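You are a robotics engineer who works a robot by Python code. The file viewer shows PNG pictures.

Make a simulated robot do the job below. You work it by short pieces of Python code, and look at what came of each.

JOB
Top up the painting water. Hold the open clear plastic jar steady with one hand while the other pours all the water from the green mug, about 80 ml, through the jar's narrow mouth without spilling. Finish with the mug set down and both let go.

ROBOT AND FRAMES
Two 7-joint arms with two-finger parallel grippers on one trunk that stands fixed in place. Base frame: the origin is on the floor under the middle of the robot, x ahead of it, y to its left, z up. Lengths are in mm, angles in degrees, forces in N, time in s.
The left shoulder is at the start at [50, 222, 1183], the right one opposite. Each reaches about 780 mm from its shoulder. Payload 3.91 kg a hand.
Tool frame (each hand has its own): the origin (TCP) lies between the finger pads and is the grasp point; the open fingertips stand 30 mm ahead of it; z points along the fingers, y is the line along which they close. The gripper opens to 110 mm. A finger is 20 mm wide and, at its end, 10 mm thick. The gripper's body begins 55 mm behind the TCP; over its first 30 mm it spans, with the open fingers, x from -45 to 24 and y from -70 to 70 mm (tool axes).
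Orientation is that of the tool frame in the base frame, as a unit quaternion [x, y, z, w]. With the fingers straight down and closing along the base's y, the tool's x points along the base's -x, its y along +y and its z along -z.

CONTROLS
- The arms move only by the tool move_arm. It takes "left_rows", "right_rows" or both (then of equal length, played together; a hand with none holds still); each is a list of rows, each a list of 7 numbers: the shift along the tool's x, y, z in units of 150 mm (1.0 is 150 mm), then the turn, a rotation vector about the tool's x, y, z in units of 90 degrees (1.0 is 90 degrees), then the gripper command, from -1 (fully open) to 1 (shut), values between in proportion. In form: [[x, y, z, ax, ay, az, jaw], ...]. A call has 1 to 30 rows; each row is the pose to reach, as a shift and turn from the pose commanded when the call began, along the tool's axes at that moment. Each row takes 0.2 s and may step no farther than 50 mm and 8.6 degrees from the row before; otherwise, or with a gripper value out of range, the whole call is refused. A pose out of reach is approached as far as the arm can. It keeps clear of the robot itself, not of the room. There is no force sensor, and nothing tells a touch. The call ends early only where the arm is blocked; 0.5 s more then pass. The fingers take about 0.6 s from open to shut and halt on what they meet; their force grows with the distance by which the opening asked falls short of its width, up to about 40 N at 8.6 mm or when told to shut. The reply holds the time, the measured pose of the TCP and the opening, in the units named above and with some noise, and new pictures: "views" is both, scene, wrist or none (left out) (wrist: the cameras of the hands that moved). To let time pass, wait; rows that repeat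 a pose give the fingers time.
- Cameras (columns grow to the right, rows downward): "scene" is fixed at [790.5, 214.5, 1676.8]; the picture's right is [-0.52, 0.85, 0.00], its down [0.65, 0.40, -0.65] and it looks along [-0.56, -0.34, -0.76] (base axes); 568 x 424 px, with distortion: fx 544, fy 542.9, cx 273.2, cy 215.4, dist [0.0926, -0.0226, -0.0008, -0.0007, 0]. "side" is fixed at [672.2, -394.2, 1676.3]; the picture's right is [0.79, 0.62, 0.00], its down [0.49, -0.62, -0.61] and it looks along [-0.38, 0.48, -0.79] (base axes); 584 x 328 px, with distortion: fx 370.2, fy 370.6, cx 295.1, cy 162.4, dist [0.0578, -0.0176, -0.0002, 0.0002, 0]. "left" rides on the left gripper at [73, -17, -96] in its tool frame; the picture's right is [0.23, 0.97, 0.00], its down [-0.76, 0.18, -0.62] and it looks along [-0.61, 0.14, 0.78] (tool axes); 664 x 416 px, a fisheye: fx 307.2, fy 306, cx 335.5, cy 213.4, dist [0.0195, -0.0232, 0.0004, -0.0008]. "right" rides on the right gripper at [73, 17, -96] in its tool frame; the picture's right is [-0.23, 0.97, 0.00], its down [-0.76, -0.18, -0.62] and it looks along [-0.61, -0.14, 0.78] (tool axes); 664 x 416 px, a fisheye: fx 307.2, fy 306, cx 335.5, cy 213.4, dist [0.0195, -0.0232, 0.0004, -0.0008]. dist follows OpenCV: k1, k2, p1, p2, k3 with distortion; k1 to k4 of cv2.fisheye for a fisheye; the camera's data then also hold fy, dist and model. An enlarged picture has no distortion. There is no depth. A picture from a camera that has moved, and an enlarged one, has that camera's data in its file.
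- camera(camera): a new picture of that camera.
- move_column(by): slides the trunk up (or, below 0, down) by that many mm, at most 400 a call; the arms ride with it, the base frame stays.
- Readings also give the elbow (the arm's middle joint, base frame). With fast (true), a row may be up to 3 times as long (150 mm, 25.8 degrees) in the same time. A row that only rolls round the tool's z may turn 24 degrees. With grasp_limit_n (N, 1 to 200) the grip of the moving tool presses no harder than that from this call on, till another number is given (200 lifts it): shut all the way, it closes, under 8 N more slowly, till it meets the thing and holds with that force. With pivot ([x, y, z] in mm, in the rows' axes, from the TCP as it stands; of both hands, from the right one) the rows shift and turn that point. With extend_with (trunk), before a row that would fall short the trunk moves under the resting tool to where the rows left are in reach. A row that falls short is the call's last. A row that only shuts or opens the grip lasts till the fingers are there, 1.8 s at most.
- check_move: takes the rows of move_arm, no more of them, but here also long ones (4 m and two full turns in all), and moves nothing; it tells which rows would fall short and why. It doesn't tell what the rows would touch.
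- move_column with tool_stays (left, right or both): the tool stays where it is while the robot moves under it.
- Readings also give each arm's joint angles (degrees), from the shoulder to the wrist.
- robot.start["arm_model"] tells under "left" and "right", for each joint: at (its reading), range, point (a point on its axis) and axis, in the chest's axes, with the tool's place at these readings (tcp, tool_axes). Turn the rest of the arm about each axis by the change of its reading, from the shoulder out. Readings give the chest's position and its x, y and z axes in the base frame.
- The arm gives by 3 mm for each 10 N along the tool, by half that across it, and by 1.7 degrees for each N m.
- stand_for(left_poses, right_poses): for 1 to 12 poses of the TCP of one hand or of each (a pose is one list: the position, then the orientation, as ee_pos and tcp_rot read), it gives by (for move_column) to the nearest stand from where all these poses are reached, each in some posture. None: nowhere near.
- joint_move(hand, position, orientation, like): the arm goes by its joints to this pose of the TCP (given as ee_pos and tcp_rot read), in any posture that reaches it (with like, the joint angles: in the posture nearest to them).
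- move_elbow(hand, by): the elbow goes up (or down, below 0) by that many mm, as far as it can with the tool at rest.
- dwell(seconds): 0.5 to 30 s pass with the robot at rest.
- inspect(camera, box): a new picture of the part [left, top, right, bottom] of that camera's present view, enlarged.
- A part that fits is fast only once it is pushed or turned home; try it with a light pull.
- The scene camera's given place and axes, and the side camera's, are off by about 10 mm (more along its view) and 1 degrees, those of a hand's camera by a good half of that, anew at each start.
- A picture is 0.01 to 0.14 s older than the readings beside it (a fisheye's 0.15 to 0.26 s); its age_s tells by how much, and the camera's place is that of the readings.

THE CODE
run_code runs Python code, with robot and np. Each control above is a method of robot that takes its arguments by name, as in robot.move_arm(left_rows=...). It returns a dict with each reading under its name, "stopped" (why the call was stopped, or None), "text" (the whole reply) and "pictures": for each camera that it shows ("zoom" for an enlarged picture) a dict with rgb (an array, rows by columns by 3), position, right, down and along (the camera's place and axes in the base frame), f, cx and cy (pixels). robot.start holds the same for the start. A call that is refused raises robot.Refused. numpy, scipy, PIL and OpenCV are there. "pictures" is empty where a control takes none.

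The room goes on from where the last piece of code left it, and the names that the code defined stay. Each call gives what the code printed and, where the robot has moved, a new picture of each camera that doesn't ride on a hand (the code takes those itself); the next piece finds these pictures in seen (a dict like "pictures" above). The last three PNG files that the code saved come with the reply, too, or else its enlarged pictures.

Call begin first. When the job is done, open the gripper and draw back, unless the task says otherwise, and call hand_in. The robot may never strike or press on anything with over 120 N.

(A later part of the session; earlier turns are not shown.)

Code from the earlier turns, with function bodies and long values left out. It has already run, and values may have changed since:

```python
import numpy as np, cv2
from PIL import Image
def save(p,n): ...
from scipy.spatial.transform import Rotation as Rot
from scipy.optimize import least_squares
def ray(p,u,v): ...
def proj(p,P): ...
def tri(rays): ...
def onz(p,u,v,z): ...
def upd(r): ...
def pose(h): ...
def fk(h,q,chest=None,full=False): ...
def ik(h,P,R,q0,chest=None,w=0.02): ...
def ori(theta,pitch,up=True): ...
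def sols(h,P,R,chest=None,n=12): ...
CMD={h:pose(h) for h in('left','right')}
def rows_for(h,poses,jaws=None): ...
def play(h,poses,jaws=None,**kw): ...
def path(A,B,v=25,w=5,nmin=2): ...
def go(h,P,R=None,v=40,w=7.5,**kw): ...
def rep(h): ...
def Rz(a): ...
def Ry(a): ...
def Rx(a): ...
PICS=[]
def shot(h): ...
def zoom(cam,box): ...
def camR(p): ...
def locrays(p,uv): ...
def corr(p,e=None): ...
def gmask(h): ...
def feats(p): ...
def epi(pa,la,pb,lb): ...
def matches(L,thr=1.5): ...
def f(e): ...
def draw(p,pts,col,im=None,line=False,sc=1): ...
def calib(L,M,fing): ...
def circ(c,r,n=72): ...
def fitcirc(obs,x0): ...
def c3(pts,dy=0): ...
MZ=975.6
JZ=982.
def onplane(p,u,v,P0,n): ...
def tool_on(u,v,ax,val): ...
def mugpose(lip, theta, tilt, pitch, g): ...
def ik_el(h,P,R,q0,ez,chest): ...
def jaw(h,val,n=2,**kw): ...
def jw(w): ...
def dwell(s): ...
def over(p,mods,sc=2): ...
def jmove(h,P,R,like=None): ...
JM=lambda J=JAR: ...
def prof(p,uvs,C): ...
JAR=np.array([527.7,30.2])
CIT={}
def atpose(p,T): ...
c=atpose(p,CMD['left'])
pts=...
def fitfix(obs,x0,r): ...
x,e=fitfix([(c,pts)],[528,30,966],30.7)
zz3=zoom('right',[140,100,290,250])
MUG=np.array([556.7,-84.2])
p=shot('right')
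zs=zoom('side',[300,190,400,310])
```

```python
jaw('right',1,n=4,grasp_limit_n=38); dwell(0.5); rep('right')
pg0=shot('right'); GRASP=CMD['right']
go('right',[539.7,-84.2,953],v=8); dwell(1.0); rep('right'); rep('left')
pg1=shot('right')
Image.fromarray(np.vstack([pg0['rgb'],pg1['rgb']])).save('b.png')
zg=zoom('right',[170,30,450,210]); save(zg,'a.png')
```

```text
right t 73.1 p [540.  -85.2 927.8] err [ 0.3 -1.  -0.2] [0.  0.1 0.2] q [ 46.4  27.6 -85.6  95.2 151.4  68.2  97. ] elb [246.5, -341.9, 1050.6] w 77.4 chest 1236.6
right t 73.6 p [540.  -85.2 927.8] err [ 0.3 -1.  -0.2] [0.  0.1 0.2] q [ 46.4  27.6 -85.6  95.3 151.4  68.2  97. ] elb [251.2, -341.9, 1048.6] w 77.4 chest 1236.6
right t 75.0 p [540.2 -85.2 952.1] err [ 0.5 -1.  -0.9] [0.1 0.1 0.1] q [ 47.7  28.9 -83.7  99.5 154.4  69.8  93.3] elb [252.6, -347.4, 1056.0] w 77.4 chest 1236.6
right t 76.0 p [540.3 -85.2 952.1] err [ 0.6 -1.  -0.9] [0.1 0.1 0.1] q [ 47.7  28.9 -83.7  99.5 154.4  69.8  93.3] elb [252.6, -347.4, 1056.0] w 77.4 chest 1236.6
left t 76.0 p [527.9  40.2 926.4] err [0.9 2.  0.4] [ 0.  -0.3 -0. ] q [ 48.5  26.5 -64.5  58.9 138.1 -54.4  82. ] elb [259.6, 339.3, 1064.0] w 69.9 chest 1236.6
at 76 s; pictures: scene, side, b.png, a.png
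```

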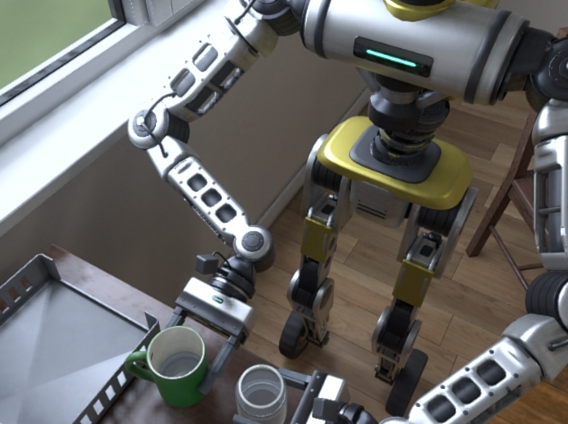

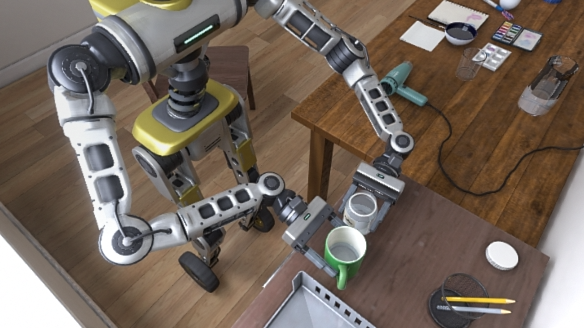

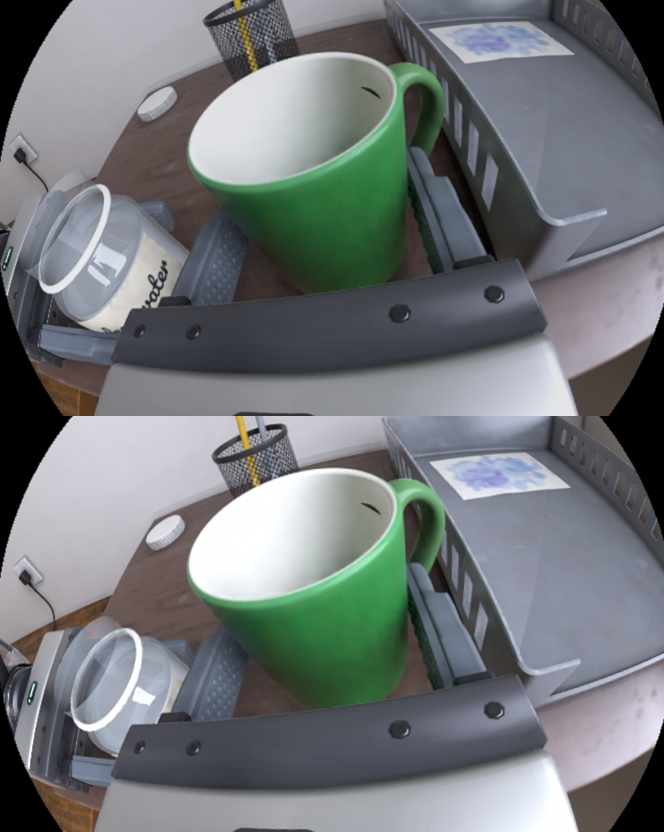

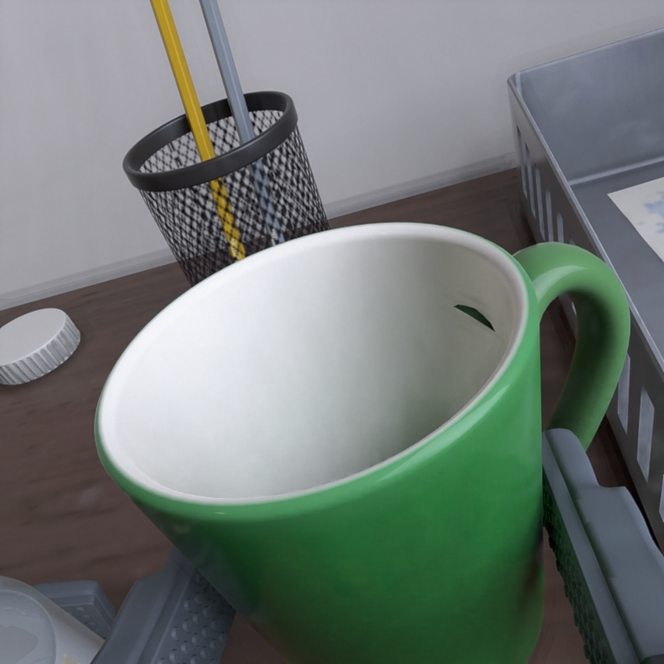

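```python
c=atpose(zg,CMD['right'])
pts=np.array([(99,425),(125,352),(200,280),(300,237),(400,223),(480,236),(522,275),(527,320),(500,380),(430,441),(330,490),(235,505),(160,497),(112,465)])
x,e=fitfix([(c,pts)],[557,-84,1000],38.25); print(x,e,'rel tcp',x-CMD['right'][0])
g=CMD['right'][0]-x; g=(g+np.array([-17,0,-47.6]))/2; print(g)
# clearance model
def box(x0,x1,y0,y1,z0,z1,s=3):
    X,Y,Z=np.meshgrid(*[np.linspace(a,b,max(2,int((b-a)/s)+1)) for a,b in((x0,x1),(y0,y1),(z0,z1))]); P=np.stack([X,Y,Z],-1).reshape(-1,3)
    k=(np.isclose(P[:,0],x0)|np.isclose(P[:,0],x1)|np.isclose(P[:,1],y0)|np.isclose(P[:,1],y1)|np.isclose(P[:,2],z0)|np.isclose(P[:,2],z1)); return P[k]
def grip_pts(w,h):
    a=w/2; o=[]
    for s in(1,-1):
        for b in (box(-10,10,a,a+10,3,30,2),box(-10,10,a,a+15,-42,3,2),box(-13,13,a-2,a+17,-55,-41)): o.append(b*[1,s,1])
    o+=[box(-26,26,-58,58,-110,-55,5),box(-47,-24,-18,18,-105,-60,5),box(-45,45,-45,45,-190,-110,8)]
    cy=17 if h=='right' else -17
    o+=[box(55,97,cy-20,cy+20,-125,-80,5),box(30,75,cy-12,cy+12,-125,-100,5)]
    return np.vstack(o)
GP=grip_pts(79,'right'); LP=grip_pts(71,'left')@CMD['left'][1].T+CMD['left'][0]
a=np.linspace(0,2*np.pi,120); MP=np.array([[40.3*np.cos(t),40.3*np.sin(t),-z] for t in a for z in np.arange(0,97,2)])
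prof_=np.array([[36,880],[36,952],[31,963],[31,968],[28,968],[28,982],[26,982]])
pp=np.vstack([np.linspace(prof_[i],prof_[i+1],30) for i in range(len(prof_)-1)])
from scipy.spatial import cKDTree
jt=cKDTree(pp); lt=cKDTree(LP)
def jd(P): return jt.query(np.stack([np.linalg.norm(P[:,:2]-JAR,axis=1),P[:,2]],1))[0].min()
TH=10.; nn=np.array([-np.sin(np.radians(TH)),np.cos(np.radians(TH))])
TT=[0,20,40,50,58,66,75,85,95,105,120]
BK=[46,36,22,14,10,9,9,8,7,5,3]
HT=[44,42,36,28,22,17.5,14,11,10,10,10.5]
from scipy.interpolate import PchipInterpolator as PI
fb=PI(TT,BK); fh=PI(TT,HT); OFF=np.zeros(3)
def lipat(t): return np.r_[JAR-nn*float(fb(t)),JZ+float(fh(t))]+OFF
def pp_(t): return mugpose(lipat(t),TH,t,15,g)
for t in range(0,121,10):
    P,R=pp_(t); Rm=Rz(TH)@Rx(-t); cc=P-Rm@g
    G=GP@R.T+P; Mm=MP@Rm.T+cc
    print(t,P,'mug-jar %.1f grip-jar %.1f grip-left %.1f mug-left %.1f minz %.0f'%(jd(Mm),jd(G),lt.query(G)[0].min(),lt.query(Mm)[0].min(),min(G[:,2].min(),Mm[:,2].min())))
```

```text
[ 558.7  -84.2 1001.1] 0.513945933468305 rel tcp [19.  -0.  48.1]
[-18.    0.  -47.9]
0 [524.6 -56.1 978.1] mug-jar 8.2 grip-jar 3.4 grip-left 42.1 mug-left 26.6 minz 930
10 [525.2 -59.3 984.9] mug-jar 16.3 grip-jar 7.1 grip-left 42.9 mug-left 37.3 minz 931
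20 [525.3 -60.1 992.2] mug-jar 20.1 grip-jar 8.5 grip-left 44.1 mug-left 46.6 minz 933
30 [525.  -58.3 999.6] mug-jar 19.3 grip-jar 9.2 grip-left 45.0 mug-left 53.7 minz 938
40 [ 524.3  -53.9 1006.1] mug-jar 16.8 grip-jar 9.0 grip-left 45.5 mug-left 58.4 minz 943
50 [ 523.1  -47.2 1008.7] mug-jar 10.7 grip-jar 6.7 grip-left 43.0 mug-left 58.8 minz 947
60 [ 522.2  -42.2 1012.2] mug-jar 7.0 grip-jar 6.7 grip-left 43.4 mug-left 60.2 minz 953
70 [ 521.6  -39.  1017.6] mug-jar 6.6 grip-jar 11.1 grip-left 45.0 mug-left 63.4 minz 959
80 [ 520.8  -34.4 1023.9] mug-jar 7.0 grip-jar 15.4 grip-left 46.0 mug-left 64.1 minz 965
90 [ 519.6  -27.5 1030.8] mug-jar 8.5 grip-jar 19.1 grip-left 46.2 mug-left 62.1 minz 973
100 [ 518.   -18.7 1038.2] mug-jar 11.5 grip-jar 20.7 grip-left 47.9 mug-left 53.8 minz 972
110 [ 516.2   -8.4 1044.6] mug-jar 14.5 grip-jar 21.7 grip-left 38.1 mug-left 41.6 minz 971
120 [ 514.3    2.3 1049.8] mug-jar 14.8 grip-jar 24.4 grip-left 27.7 mug-left 29.0 minz 964
at 76 s; pictures: none, as the robot has not moved
```

```python
BK=[62,48,27,16,11,9,9,8,7,5,3]
HT=[56,51,41,31,23.5,18.5,14.5,11.5,10,10,10.5]
fb=PI(TT,BK); fh=PI(TT,HT)
for t in range(0,81,10):
    P,R=pp_(t); Rm=Rz(TH)@Rx(-t); cc=P-Rm@g; G=GP@R.T+P; Mm=MP@Rm.T+cc
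    print(t,P,'mug-jar %.1f grip-jar %.1f'%(jd(Mm),jd(G)))
go('right',[539.7,-84.2,990],v=10)
P,R=pp_(0); go('right',P,R,v=8,w=2)
def ease(a,b,n): s=np.arange(1,n+1)/n; return a+(b-a)*s*s*(3-2*s)
print(robot.check_move(right_rows=rows_for('right',[pp_(t) for t in range(5,121,5)]))['text'])
play('right',[pp_(t) for t in ease(0,40,20)]); dwell(1); rep('right'); rep('left')
def both(t,name='a.png'):
    P,R=CMD['right']; Rm=Rz(TH)@Rx(-t); cc=P-Rm@g; rim=circ((0,0,0),38.25)@Rm.T+cc
    ims=[]
    for h in('right','left'):
        p=shot(h); c=atpose(p,CMD[h]); im=cv2.resize(c['rgb'],None,fx=1.5,fy=1.5,interpolation=cv2.INTER_CUBIC)
        draw(c,rim,(255,0,0),im,True,1.5); draw(c,circ((*JAR,JZ),27.5),(0,0,255),im,True,1.5); draw(c,circ((*JAR,966),30.7),(0,0,255),im,True,1.5); ims.append(im)
    Image.fromarray(np.vstack(ims)).save(name)
both(40)
```

```text
0 [527.4 -71.9 990.1] mug-jar 24.2 grip-jar 21.0
10 [527.7 -73.4 995.6] mug-jar 32.3 grip-jar 22.9
20 [ 527.4  -71.9 1001.2] mug-jar 34.5 grip-jar 21.8
30 [ 526.5  -66.8 1006.7] mug-jar 30.4 grip-jar 18.2
40 [ 525.1  -58.8 1011.1] mug-jar 23.8 grip-jar 13.7
50 [ 523.4  -49.2 1011.7] mug-jar 14.3 grip-jar 9.7
60 [ 522.3  -42.8 1013.5] mug-jar 8.5 grip-jar 7.6
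70 [ 521.6  -39.  1018.3] mug-jar 7.3 grip-jar 11.3
80 [ 520.8  -34.4 1024.4] mug-jar 7.5 grip-jar 15.6
right t 77.5 p [540.8 -85.7 990.6] err [ 1.1 -1.5  0.6] [0.1 0.1 0.1] q [ 50.5  30.2 -81.9 104.7 158.9  72.7  89.1] elb [256.5, -352.1, 1070.2] w 77.4 chest 1237.5
right t 79.4 p [526.3 -71.7 989.9] err [-1.1  0.2 -0.2] [ 0.1  0.1 -0.1] q [ 51.6  34.2 -84.4 108.2 158.9  63.7  88.8] elb [250.9, -372.6, 1077.0] w 77.4 chest 1237.5
every row is in reach
right t 84.8 p [ 525.1  -58.2 1011.6] err [-0.   0.6  0.5] [ 0.1 -0.1 -0.1] q [ 55.7  27.  -88.5 107.  157.4  80.   51.7] elb [276.8, -339.5, 1082.4] w 77.4 chest 1236.7
left t 84.8 p [528.   40.2 926.4] err [1.  2.  0.4] [ 0.  -0.3 -0. ] q [ 48.6  26.5 -64.4  59.  138.1 -54.4  82.1] elb [261.4, 338.5, 1063.4] w 69.9 chest 1236.7
at 85 s; pictures: scene, side, a.png
```

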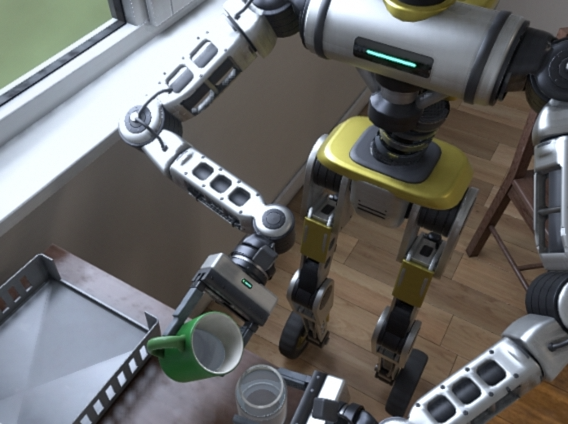

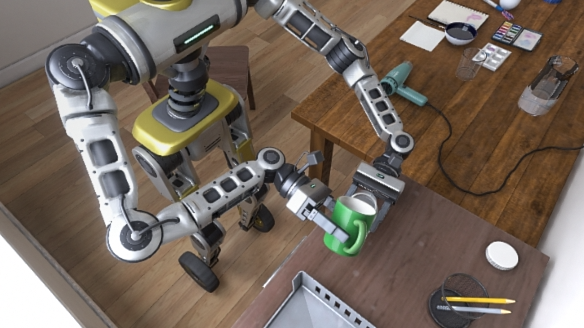

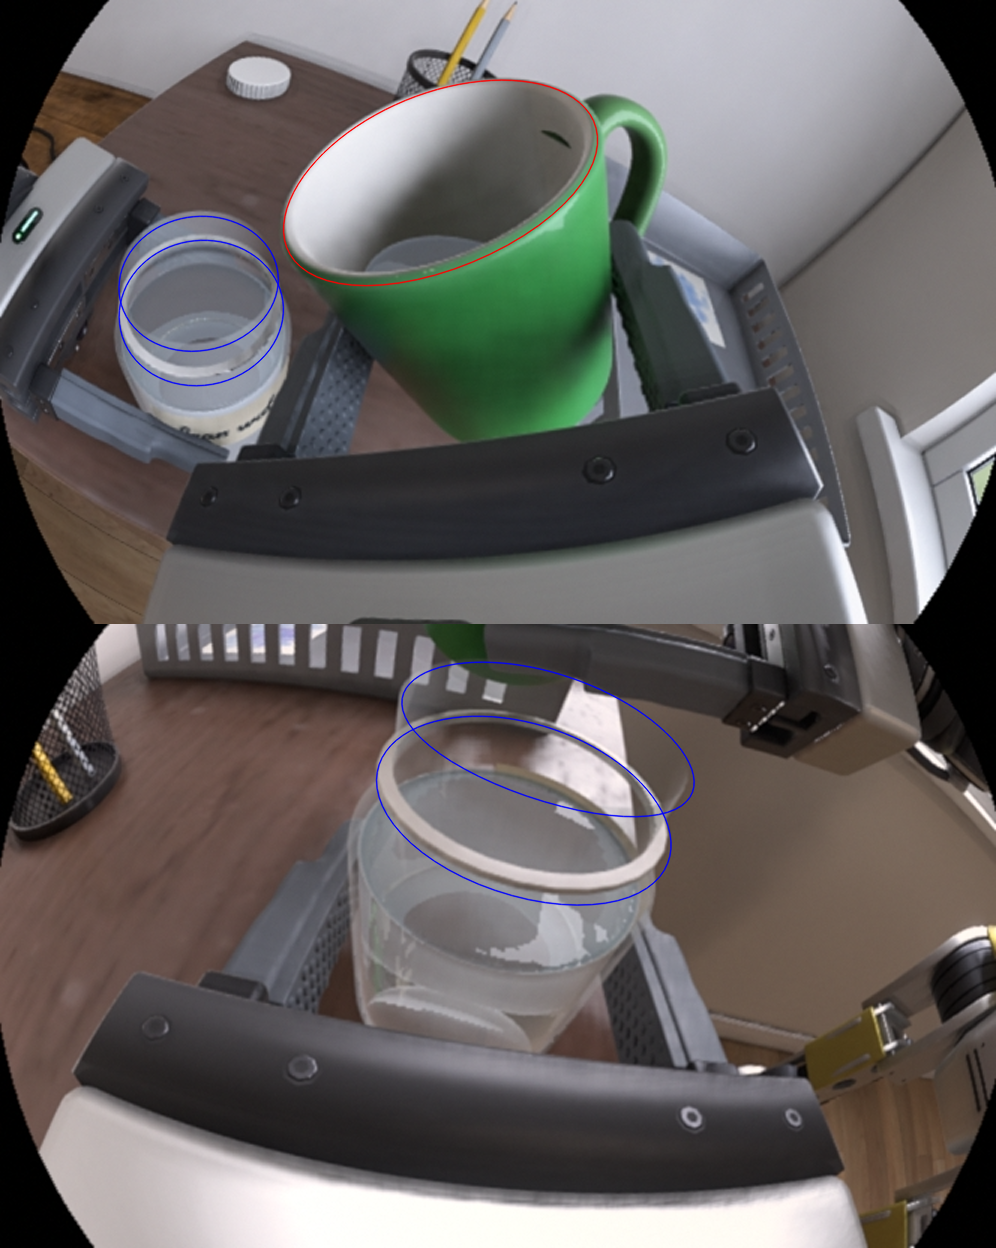

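```python
play('right',[pp_(t) for t in ease(40,58,18)]); dwell(1.5); rep('right'); rep('left')
both(58,'c.png')
zr=zoom('right',[70,70,290,290]); save(zr,'a.png')
zc=zoom('scene',[170,320,310,424]); save(zc,'b.png')
```

```text
right t 90.3 p [ 522.7  -44.3 1013.4] err [ 0.2 -0.5  0.6] [ 0.3 -0.2 -0.1] q [ 52.2  22.1 -86.8 103.5 150.9  83.8  33.5] elb [272.6, -315.1, 1062.5] w 77.4 chest 1236.4
left t 90.3 p [528.1  40.2 926.4] err [1.1 2.  0.4] [ 0.  -0.3 -0. ] q [ 48.5  26.4 -64.4  58.8 138.1 -54.4  81.9] elb [261.3, 335.1, 1060.5] w 69.9 chest 1236.4
at 90 s; pictures: scene, side, c.png, a.png, b.png
```

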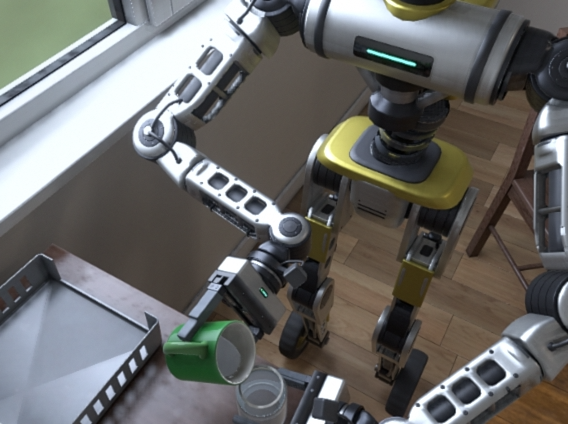

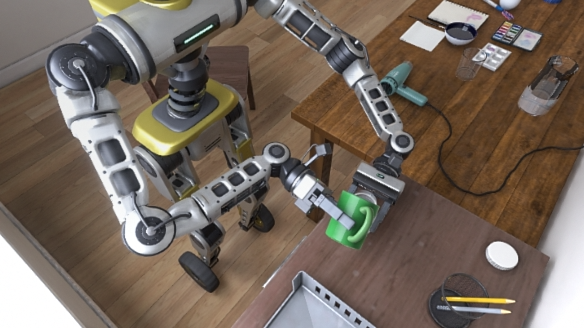

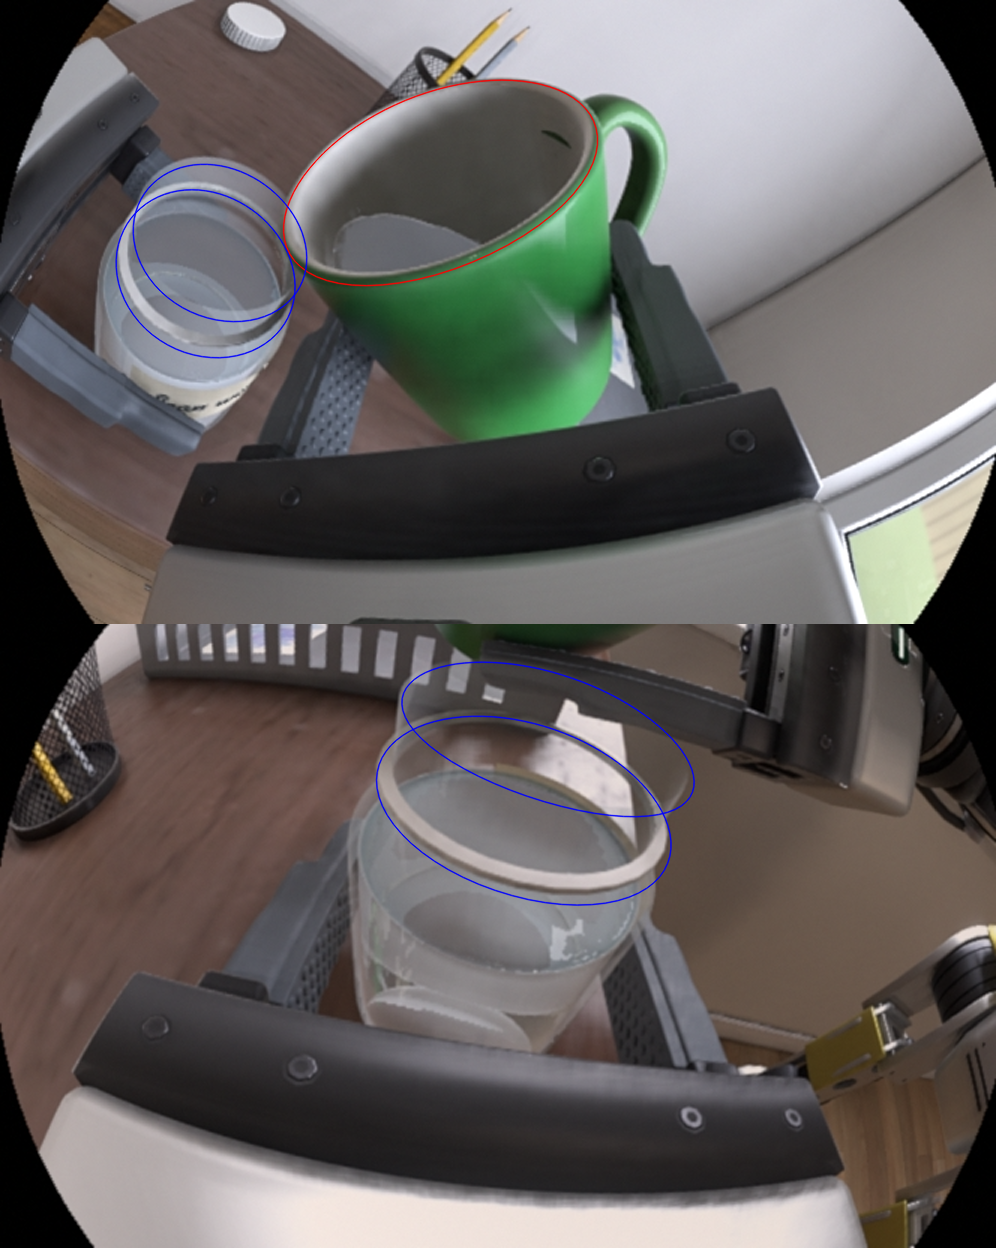

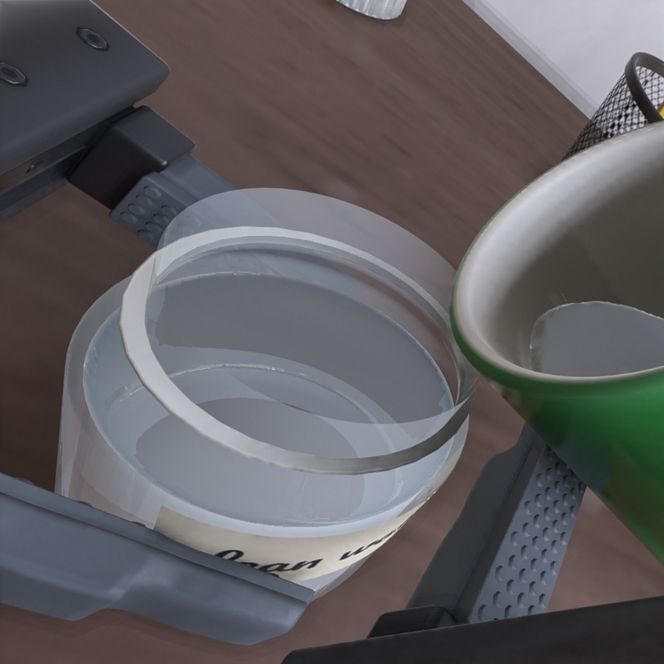

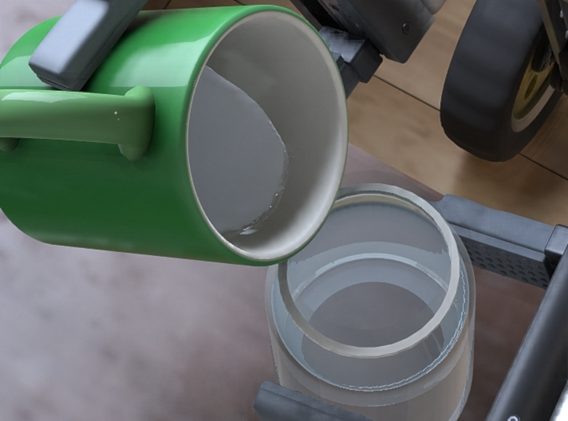

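```python
c=atpose(zr,CMD['right'])
x1,e1=fitfix([(c,np.array([(120,315),(130,280),(165,244),(250,226),(340,243),(420,290),(440,448),(400,467),(330,474),(250,461),(180,422),(135,368)]))],[528,30,966],30.7)
x2,e2=fitfix([(c,np.array([(165,228),(200,198),(260,188),(340,201),(410,232),(450,265),(350,421),(400,423),(440,415),(270,397)]))],[528,30,982],27.5)
print(x1,e1,x2,e2)
# rim in the same view
P,R=CMD['right']; Rm=Rz(TH)@Rx(-58); cc=P-Rm@g
im=c['rgb'].copy(); draw(c,circ((0,0,0),38.25,360)@Rm.T+cc,(255,0,0),im,True); draw(c,circ(x2,27.5),(0,0,255),im,True); draw(c,circ(x1,30.7),(0,0,255),im,True)
lp=lipat(58); draw(c,np.array([lp,[lp[0],lp[1],x2[2]]]),(255,255,0),im,True); draw(c,np.array([x2]),(0,255,255),im)
Image.fromarray(im).save('a.png'); print('lip',lp)
```

```text
[530.1  31.3 966.4] 0.7235382361247621 [529.8  31.5 982.7] 0.3674286825794898
lip [ 529.6   19.4 1005.5]
at 90 s; pictures: a.png
```

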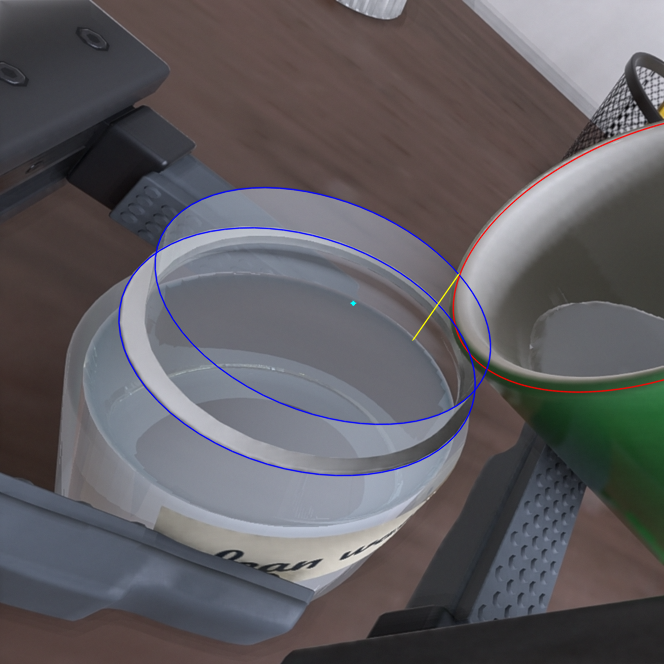

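```python
OFF=np.array([1.2,1.5,0.6])
play('right',[pp_(t) for t in ease(58,62,10)]); dwell(1.5); rep('right'); rep('left')
zr=zoom('right',[70,70,290,290]); save(zr,'a.png')
zc=zoom('scene',[170,320,310,424]); save(zc,'b.png')
def vol(t,R=35.5,H=87.6):
    y=np.linspace(-R,R,801); h=np.clip(H-(R-y)*np.tan(np.radians(t)),0,None); return np.sum(h*2*np.sqrt(R*R-y*y))*(y[1]-y[0])/1000
ts=np.linspace(55,89.9,350); vs=np.array([vol(t) for t in ts]); print([(t,round(vol(t),1)) for t in (60,62,64,66,68,70,75,80,85)])
sched=[62.6,64,65.8,67.3]+list(np.interp(-np.linspace(vol(68.4),3,23),-vs,ts))+[90.,93,95.5]
print(np.array(sched),len(sched))
print(robot.check_move(right_rows=rows_for('right',[pp_(t) for t in sched]))['text'])
```

```text
right t 94.0 p [ 523.2  -39.6 1013. ] err [-0.1  0.7 -1.9] [ 0.1  0.2 -0.1] q [ 53.   21.1 -87.5 102.6 150.8  84.8  29.8] elb [279.2, -310.4, 1065.3] w 77.4 chest 1236.4
left t 94.0 p [528.1  40.2 926.4] err [1.1 2.  0.4] [ 0.  -0.3 -0. ] q [ 48.5  26.4 -64.4  58.8 138.1 -54.4  81.9] elb [261.3, 335.1, 1060.5] w 69.9 chest 1236.4
[(60, np.float64(117.1)), (62, np.float64(105.5)), (64, np.float64(94.3)), (66, np.float64(83.5)), (68, np.float64(73.3)), (70, np.float64(63.5)), (75, np.float64(41.4)), (80, np.float64(22.7)), (85, np.float64(8.1))]
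[62.6 64.  65.8 67.3 68.4 69.  69.7 70.3 71.  71.7 72.4 73.1 73.8 74.5 75.3 76.1 76.9 77.7 78.5 79.4 80.3 81.3 82.3 83.4 84.6 85.9 87.4 90.  93.  95.5] 30
every row is in reach
at 94 s; pictures: scene, side, a.png, b.png
```

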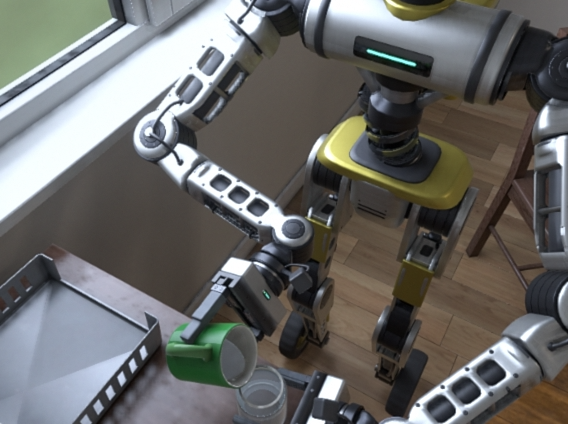

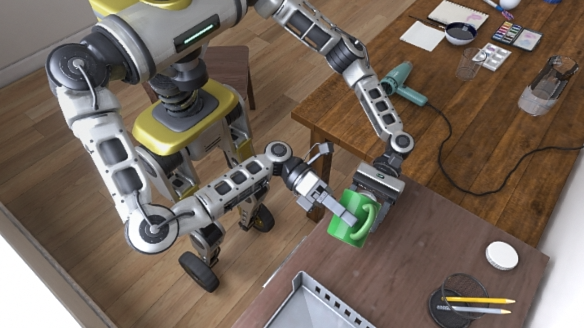

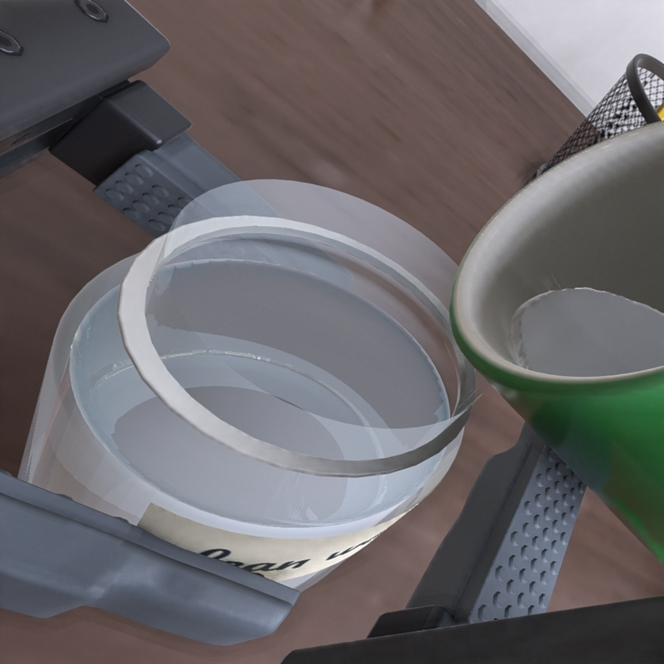

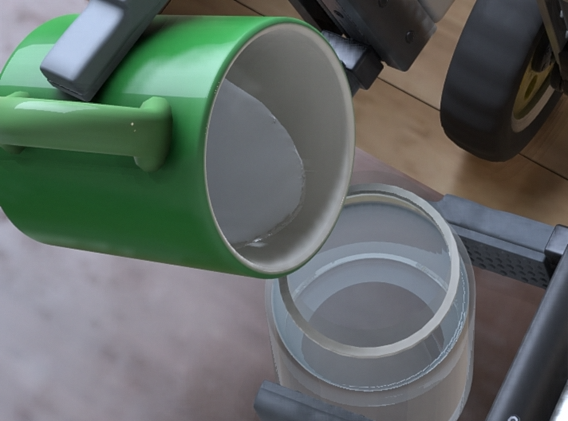

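```python
sched=[62.6,64,65.8,67.5]+list(np.interp(-np.linspace(vol(68.9),3,23),-vs,ts))+[90.,93,95.5]
play('right',[pp_(t) for t in sched]); rep('right')
zr=zoom('right',[70,30,310,270]); save(zr,'a.png')
zc=zoom('scene',[170,320,310,424]); save(zc,'b.png')
p=shot('left'); save(p,'c.png'); rep('left')
```

```text
right t 100.3 p [ 520.6  -20.8 1035. ] err [ 0.6  0.7 -0.5] [ 0.2  0.  -0.2] q [ 55.   16.6 -91.5  99.1 143.5  89.9   0.4] elb [286.1, -287.7, 1067.0] w 77.3 chest 1236.3
left t 100.3 p [528.1  40.2 926.4] err [1.1 2.  0.4] [ 0.  -0.3 -0. ] q [ 48.5  26.4 -64.4  58.8 138.1 -54.4  81.9] elb [261.3, 335.1, 1060.5] w 69.9 chest 1236.3
at 101 s; pictures: scene, side, a.png, b.png, c.png
```

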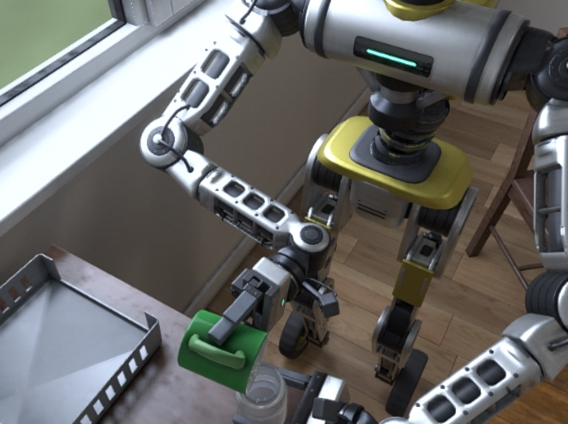

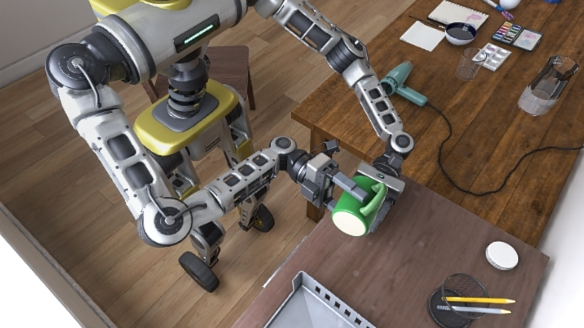

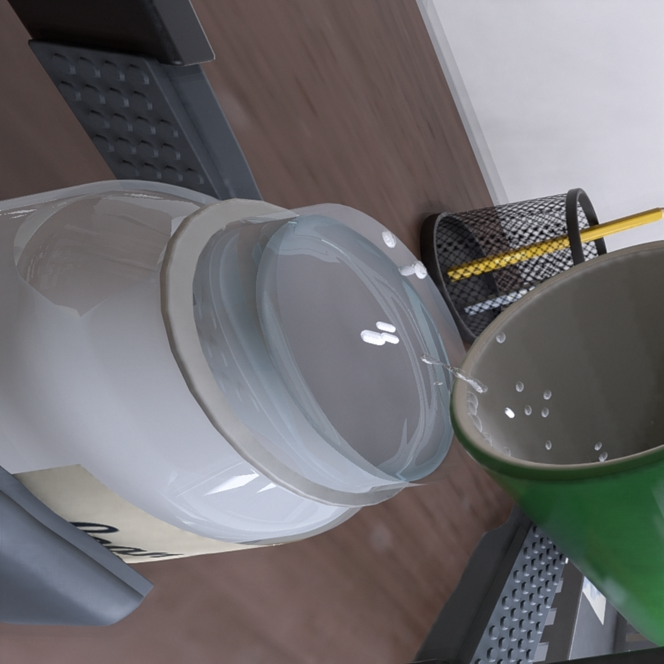

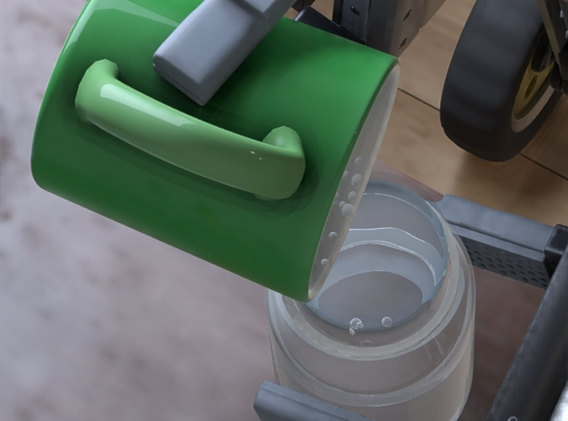

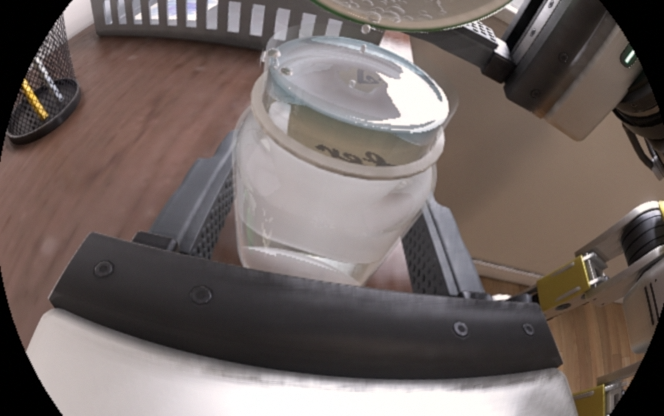

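```python
play('right',[pp_(t) for t in ease(95.5,115,18)]); dwell(6); rep('right'); rep('left')
zr=zoom('right',[70,0,400,270]); save(zr,'a.png')
zc=zoom('scene',[170,320,310,424]); save(zc,'b.png')
p=zoom('left',[210,0,510,200]); save(p,'c.png')
```

```text
right t 111.2 p [ 516.1   -2.3 1048.8] err [-0.4 -0.7  0.8] [ 0.2 -0.  -0.2] q [ 59.2  13.4 -97.   97.  142.3  92.9 -15.2] elb [301.1, -270.6, 1083.2] w 77.3 chest 1236.2
left t 111.2 p [528.   40.2 926.4] err [1.  2.  0.4] [ 0.  -0.3 -0. ] q [ 48.5  26.5 -64.4  58.9 138.1 -54.4  82. ] elb [259.2, 337.7, 1061.1] w 69.9 chest 1236.2
at 111 s; pictures: scene, side, a.png, b.png, c.png
```

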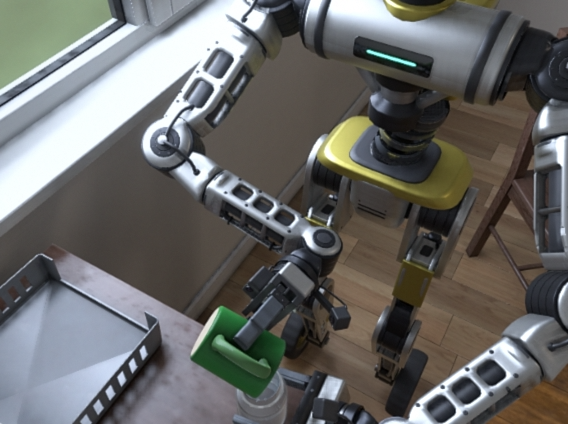

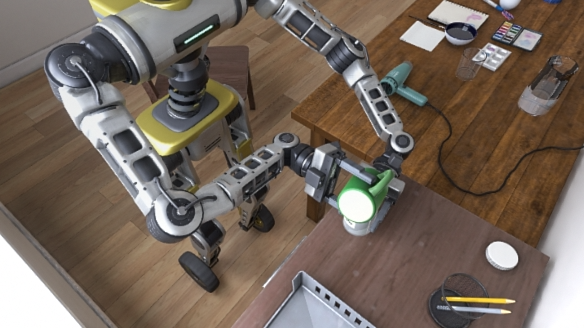

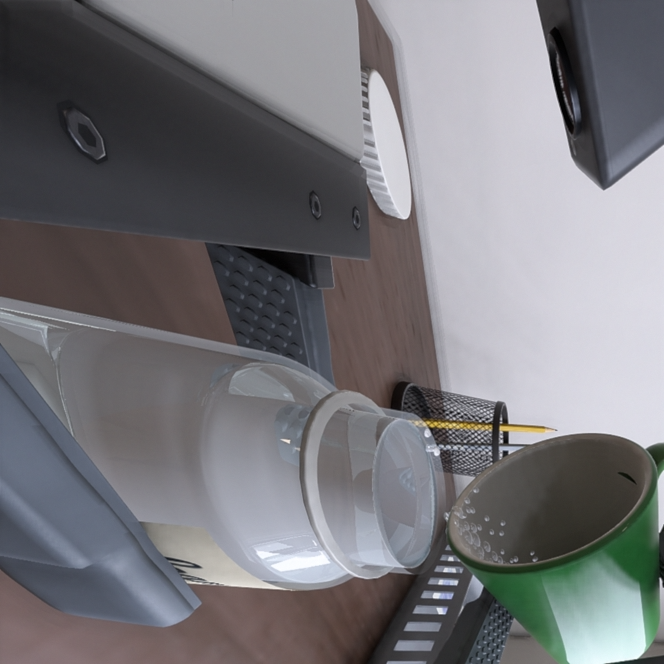

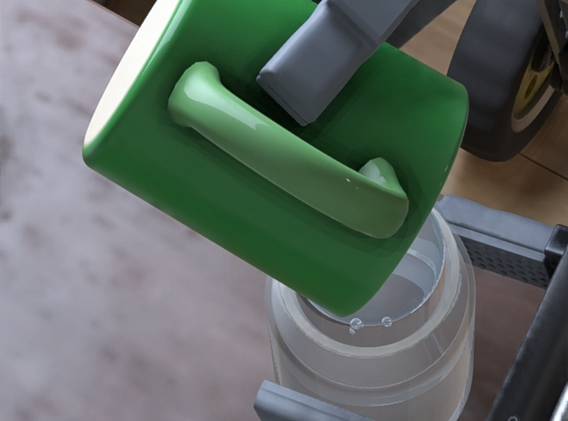

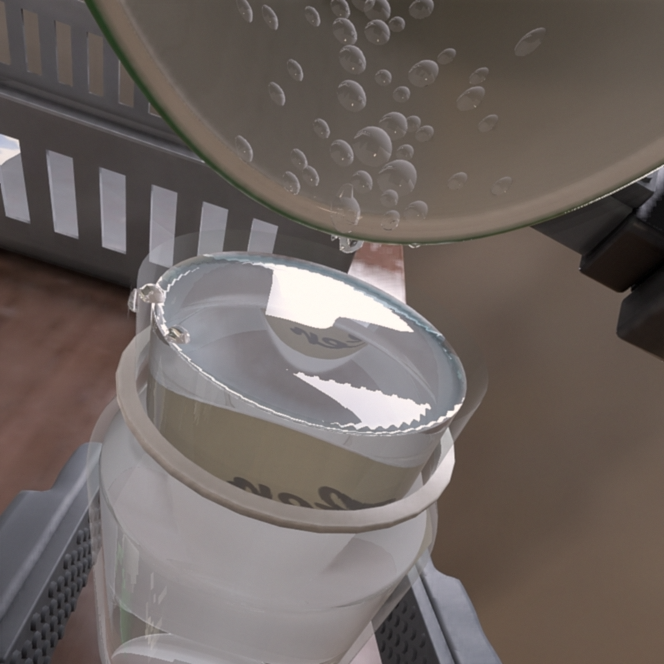

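```python
dwell(4)
OFF=np.array([1.2,1.5,2.5])
play('right',[pp_(t) for t in ease(115,55,24)]); rep('right')
zc=zoom('scene',[170,320,310,424]); save(zc,'b.png')
play('right',[pp_(t) for t in ease(55,0,22)]); dwell(1); rep('right'); rep('left')
zc=zoom('scene',[130,300,310,424]); save(zc,'a.png')
zs=zoom('side',[300,175,410,285]); save(zs,'c.png')
```

```text
right t 120.2 p [ 524.8  -45.1 1014.2] err [ 0.8 -1.1 -0.5] [-0.1 -0.1 -0.1] q [ 43.7  21.2 -76.1 103.8 146.9  78.8  27.8] elb [249.9, -311.3, 1035.6] w 77.3 chest 1236.4
right t 125.7 p [530.  -70.2 992.3] err [ 1.4  0.2 -0.3] [-0.2 -0.1 -0.1] q [ 30.4  27.7 -58.1 108.2 156.   56.2  66.8] elb [194.1, -347.3, 1006.5] w 77.3 chest 1236.1
left t 125.7 p [528.   40.2 926.4] err [1.  2.  0.4] [ 0.  -0.3 -0. ] q [ 48.5  26.5 -64.4  58.9 138.1 -54.4  82.1] elb [259.2, 337.7, 1061.1] w 69.9 chest 1236.1
at 126 s; pictures: scene, side, b.png, a.png, c.png
```

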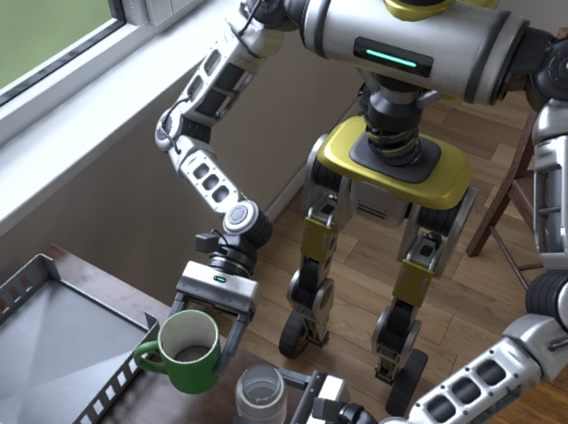

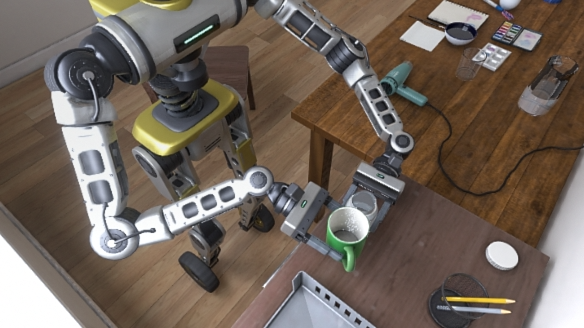

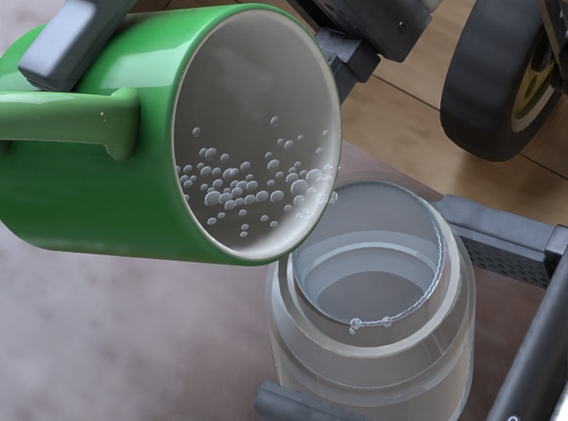

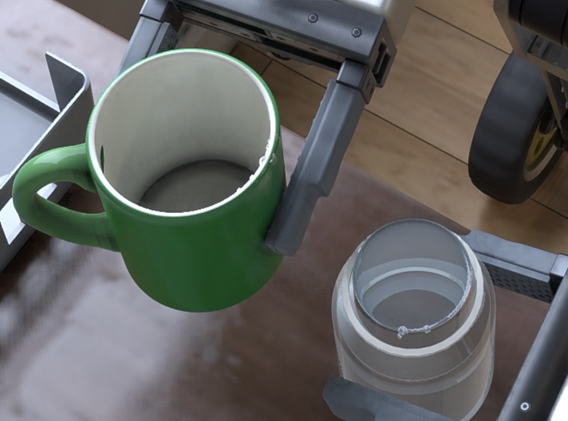

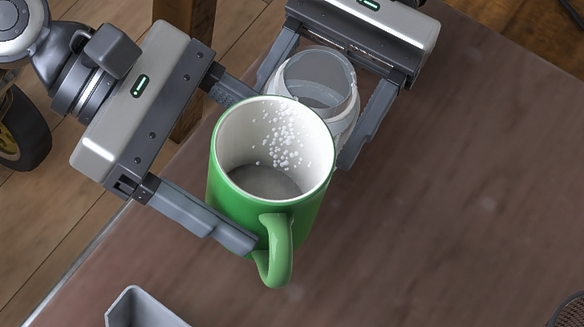

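```python
go('right',[539.8,-82.5,985],ori(-6,15),v=10,w=3)
go('right',[539.8,-82.5,938],v=10)
go('right',[539.8,-82.5,927.3],v=3); dwell(0.7); rep('right'); rep('left')
p=shot('right'); Image.fromarray(np.vstack([pg0['rgb'],p['rgb']])).save('a.png')
zs=zoom('side',[300,190,400,310]); save(zs,'b.png')
```

```text
right t 127.7 p [540.4 -81.9 985. ] err [0.6 0.6 0. ] [-0.2 -0.   0.1] q [ 29.4  18.6 -56.4 101.7 146.3  69.8  70.6] elb [200.0, -301.5, 991.6] w 77.3 chest 1236.0
right t 129.6 p [539.2 -81.9 938.1] err [-0.6  0.6  0.1] [-0.2 -0.   0.1] q [ 26.5  17.9 -58.1  94.8 140.6  64.8  77.6] elb [186.1, -299.7, 983.9] w 77.3 chest 1236.3
right t 131.1 p [540.3 -83.2 928.6] err [ 0.5 -0.7  1.3] [-0.1  0.1 -0. ] q [ 26.1  17.5 -58.3  92.9 139.4  63.5  79.1] elb [186.6, -292.6, 985.4] w 77.3 chest 1236.4
right t 131.8 p [540.3 -83.4 928.6] err [ 0.5 -0.9  1.3] [-0.2  0.1  0.1] q [ 26.1  17.5 -58.2  92.9 139.4  63.5  79.1] elb [186.6, -292.6, 985.4] w 77.3 chest 1236.3
left t 131.8 p [528.1  40.2 926.4] err [1.1 2.  0.4] [ 0.  -0.3 -0. ] q [ 48.5  26.4 -64.4  58.9 138.  -54.4  82. ] elb [259.2, 337.7, 1061.1] w 69.9 chest 1236.3
at 132 s; pictures: scene, side, a.png, b.png
```

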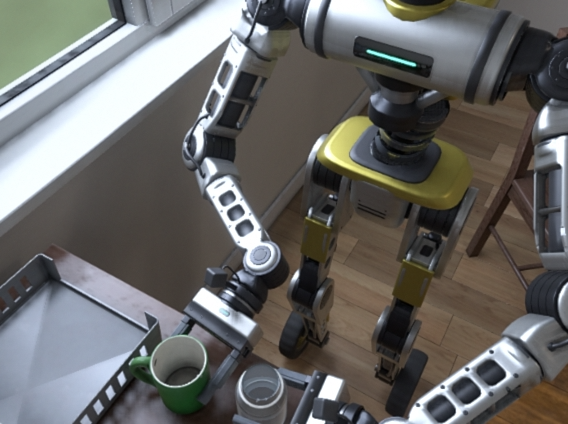

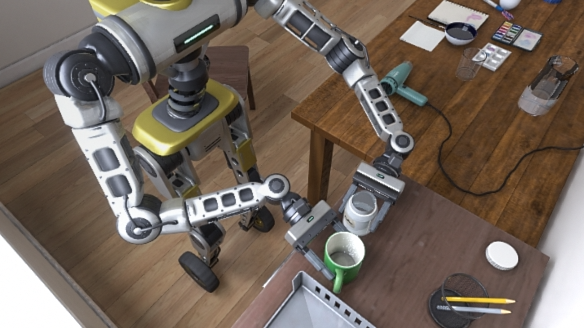

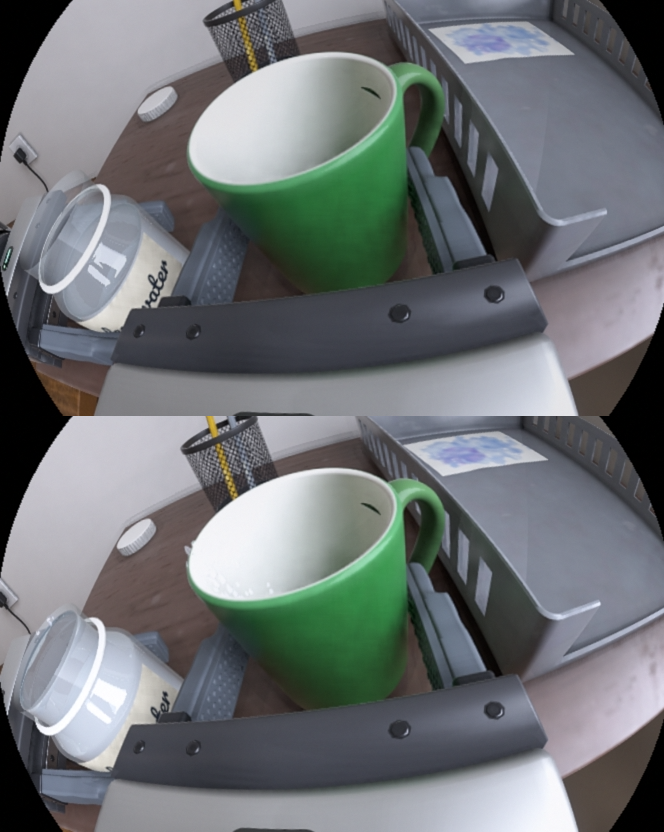

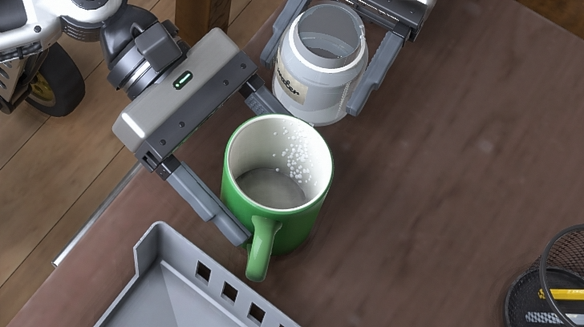

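```python
jaw('right',jw(84)); jaw('right',jw(92)); dwell(0.5)
d6=np.array([np.cos(np.radians(-6)),np.sin(np.radians(-6)),0])
P0=CMD['right'][0].copy()
go('right',P0-d6*55+[0,0,6],v=10)
go('right',[430,-85,960],v=18)
dwell(0.5); p=shot('right'); Image.fromarray(over(p,[((*MUG,MZ),38.25)]+JM(JAR))).save('a.png'); rep('left')
```

```text
right t 132.3 p [540.6 -83.4 929. ] err [ 0.8 -0.9  1.7] [-0.1  0.1  0.1] q [ 26.2  17.5 -58.2  92.9 139.4  63.4  79.1] elb [186.6, -292.6, 985.4] w 84.3 chest 1236.4
right t 133.1 p [539.2 -81.9 926.6] err [-0.6  0.6 -0.7] [-0.1  0.1  0.1] q [ 26.1  17.5 -58.2  92.7 139.3  63.3  79.2] elb [185.8, -295.5, 981.8] w 92.4 chest 1236.3
right t 135.7 p [485.3 -77.3 932.1] err [ 0.2 -0.5 -1.2] [-0.1  0.1  0.1] q [ 20.1  19.8 -60.5 103.5 135.6  70.1  77.8] elb [159.9, -307.6, 969.4] w 92.4 chest 1236.1
right t 137.3 p [429.9 -84.4 959. ] err [-0.1  0.6 -1. ] [-0.2  0.1  0.1] q [ 15.4  24.1 -62.9 117.1 133.4  78.   74.4] elb [132.8, -327.6, 970.9] w 92.4 chest 1236.0
left t 137.8 p [528.   40.2 926.4] err [1.  2.  0.4] [ 0.  -0.3 -0. ] q [ 48.5  26.5 -64.4  58.9 138.  -54.4  82.1] elb [260.1, 339.9, 1059.8] w 69.9 chest 1236.0
at 138 s; pictures: scene, side, a.png
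```

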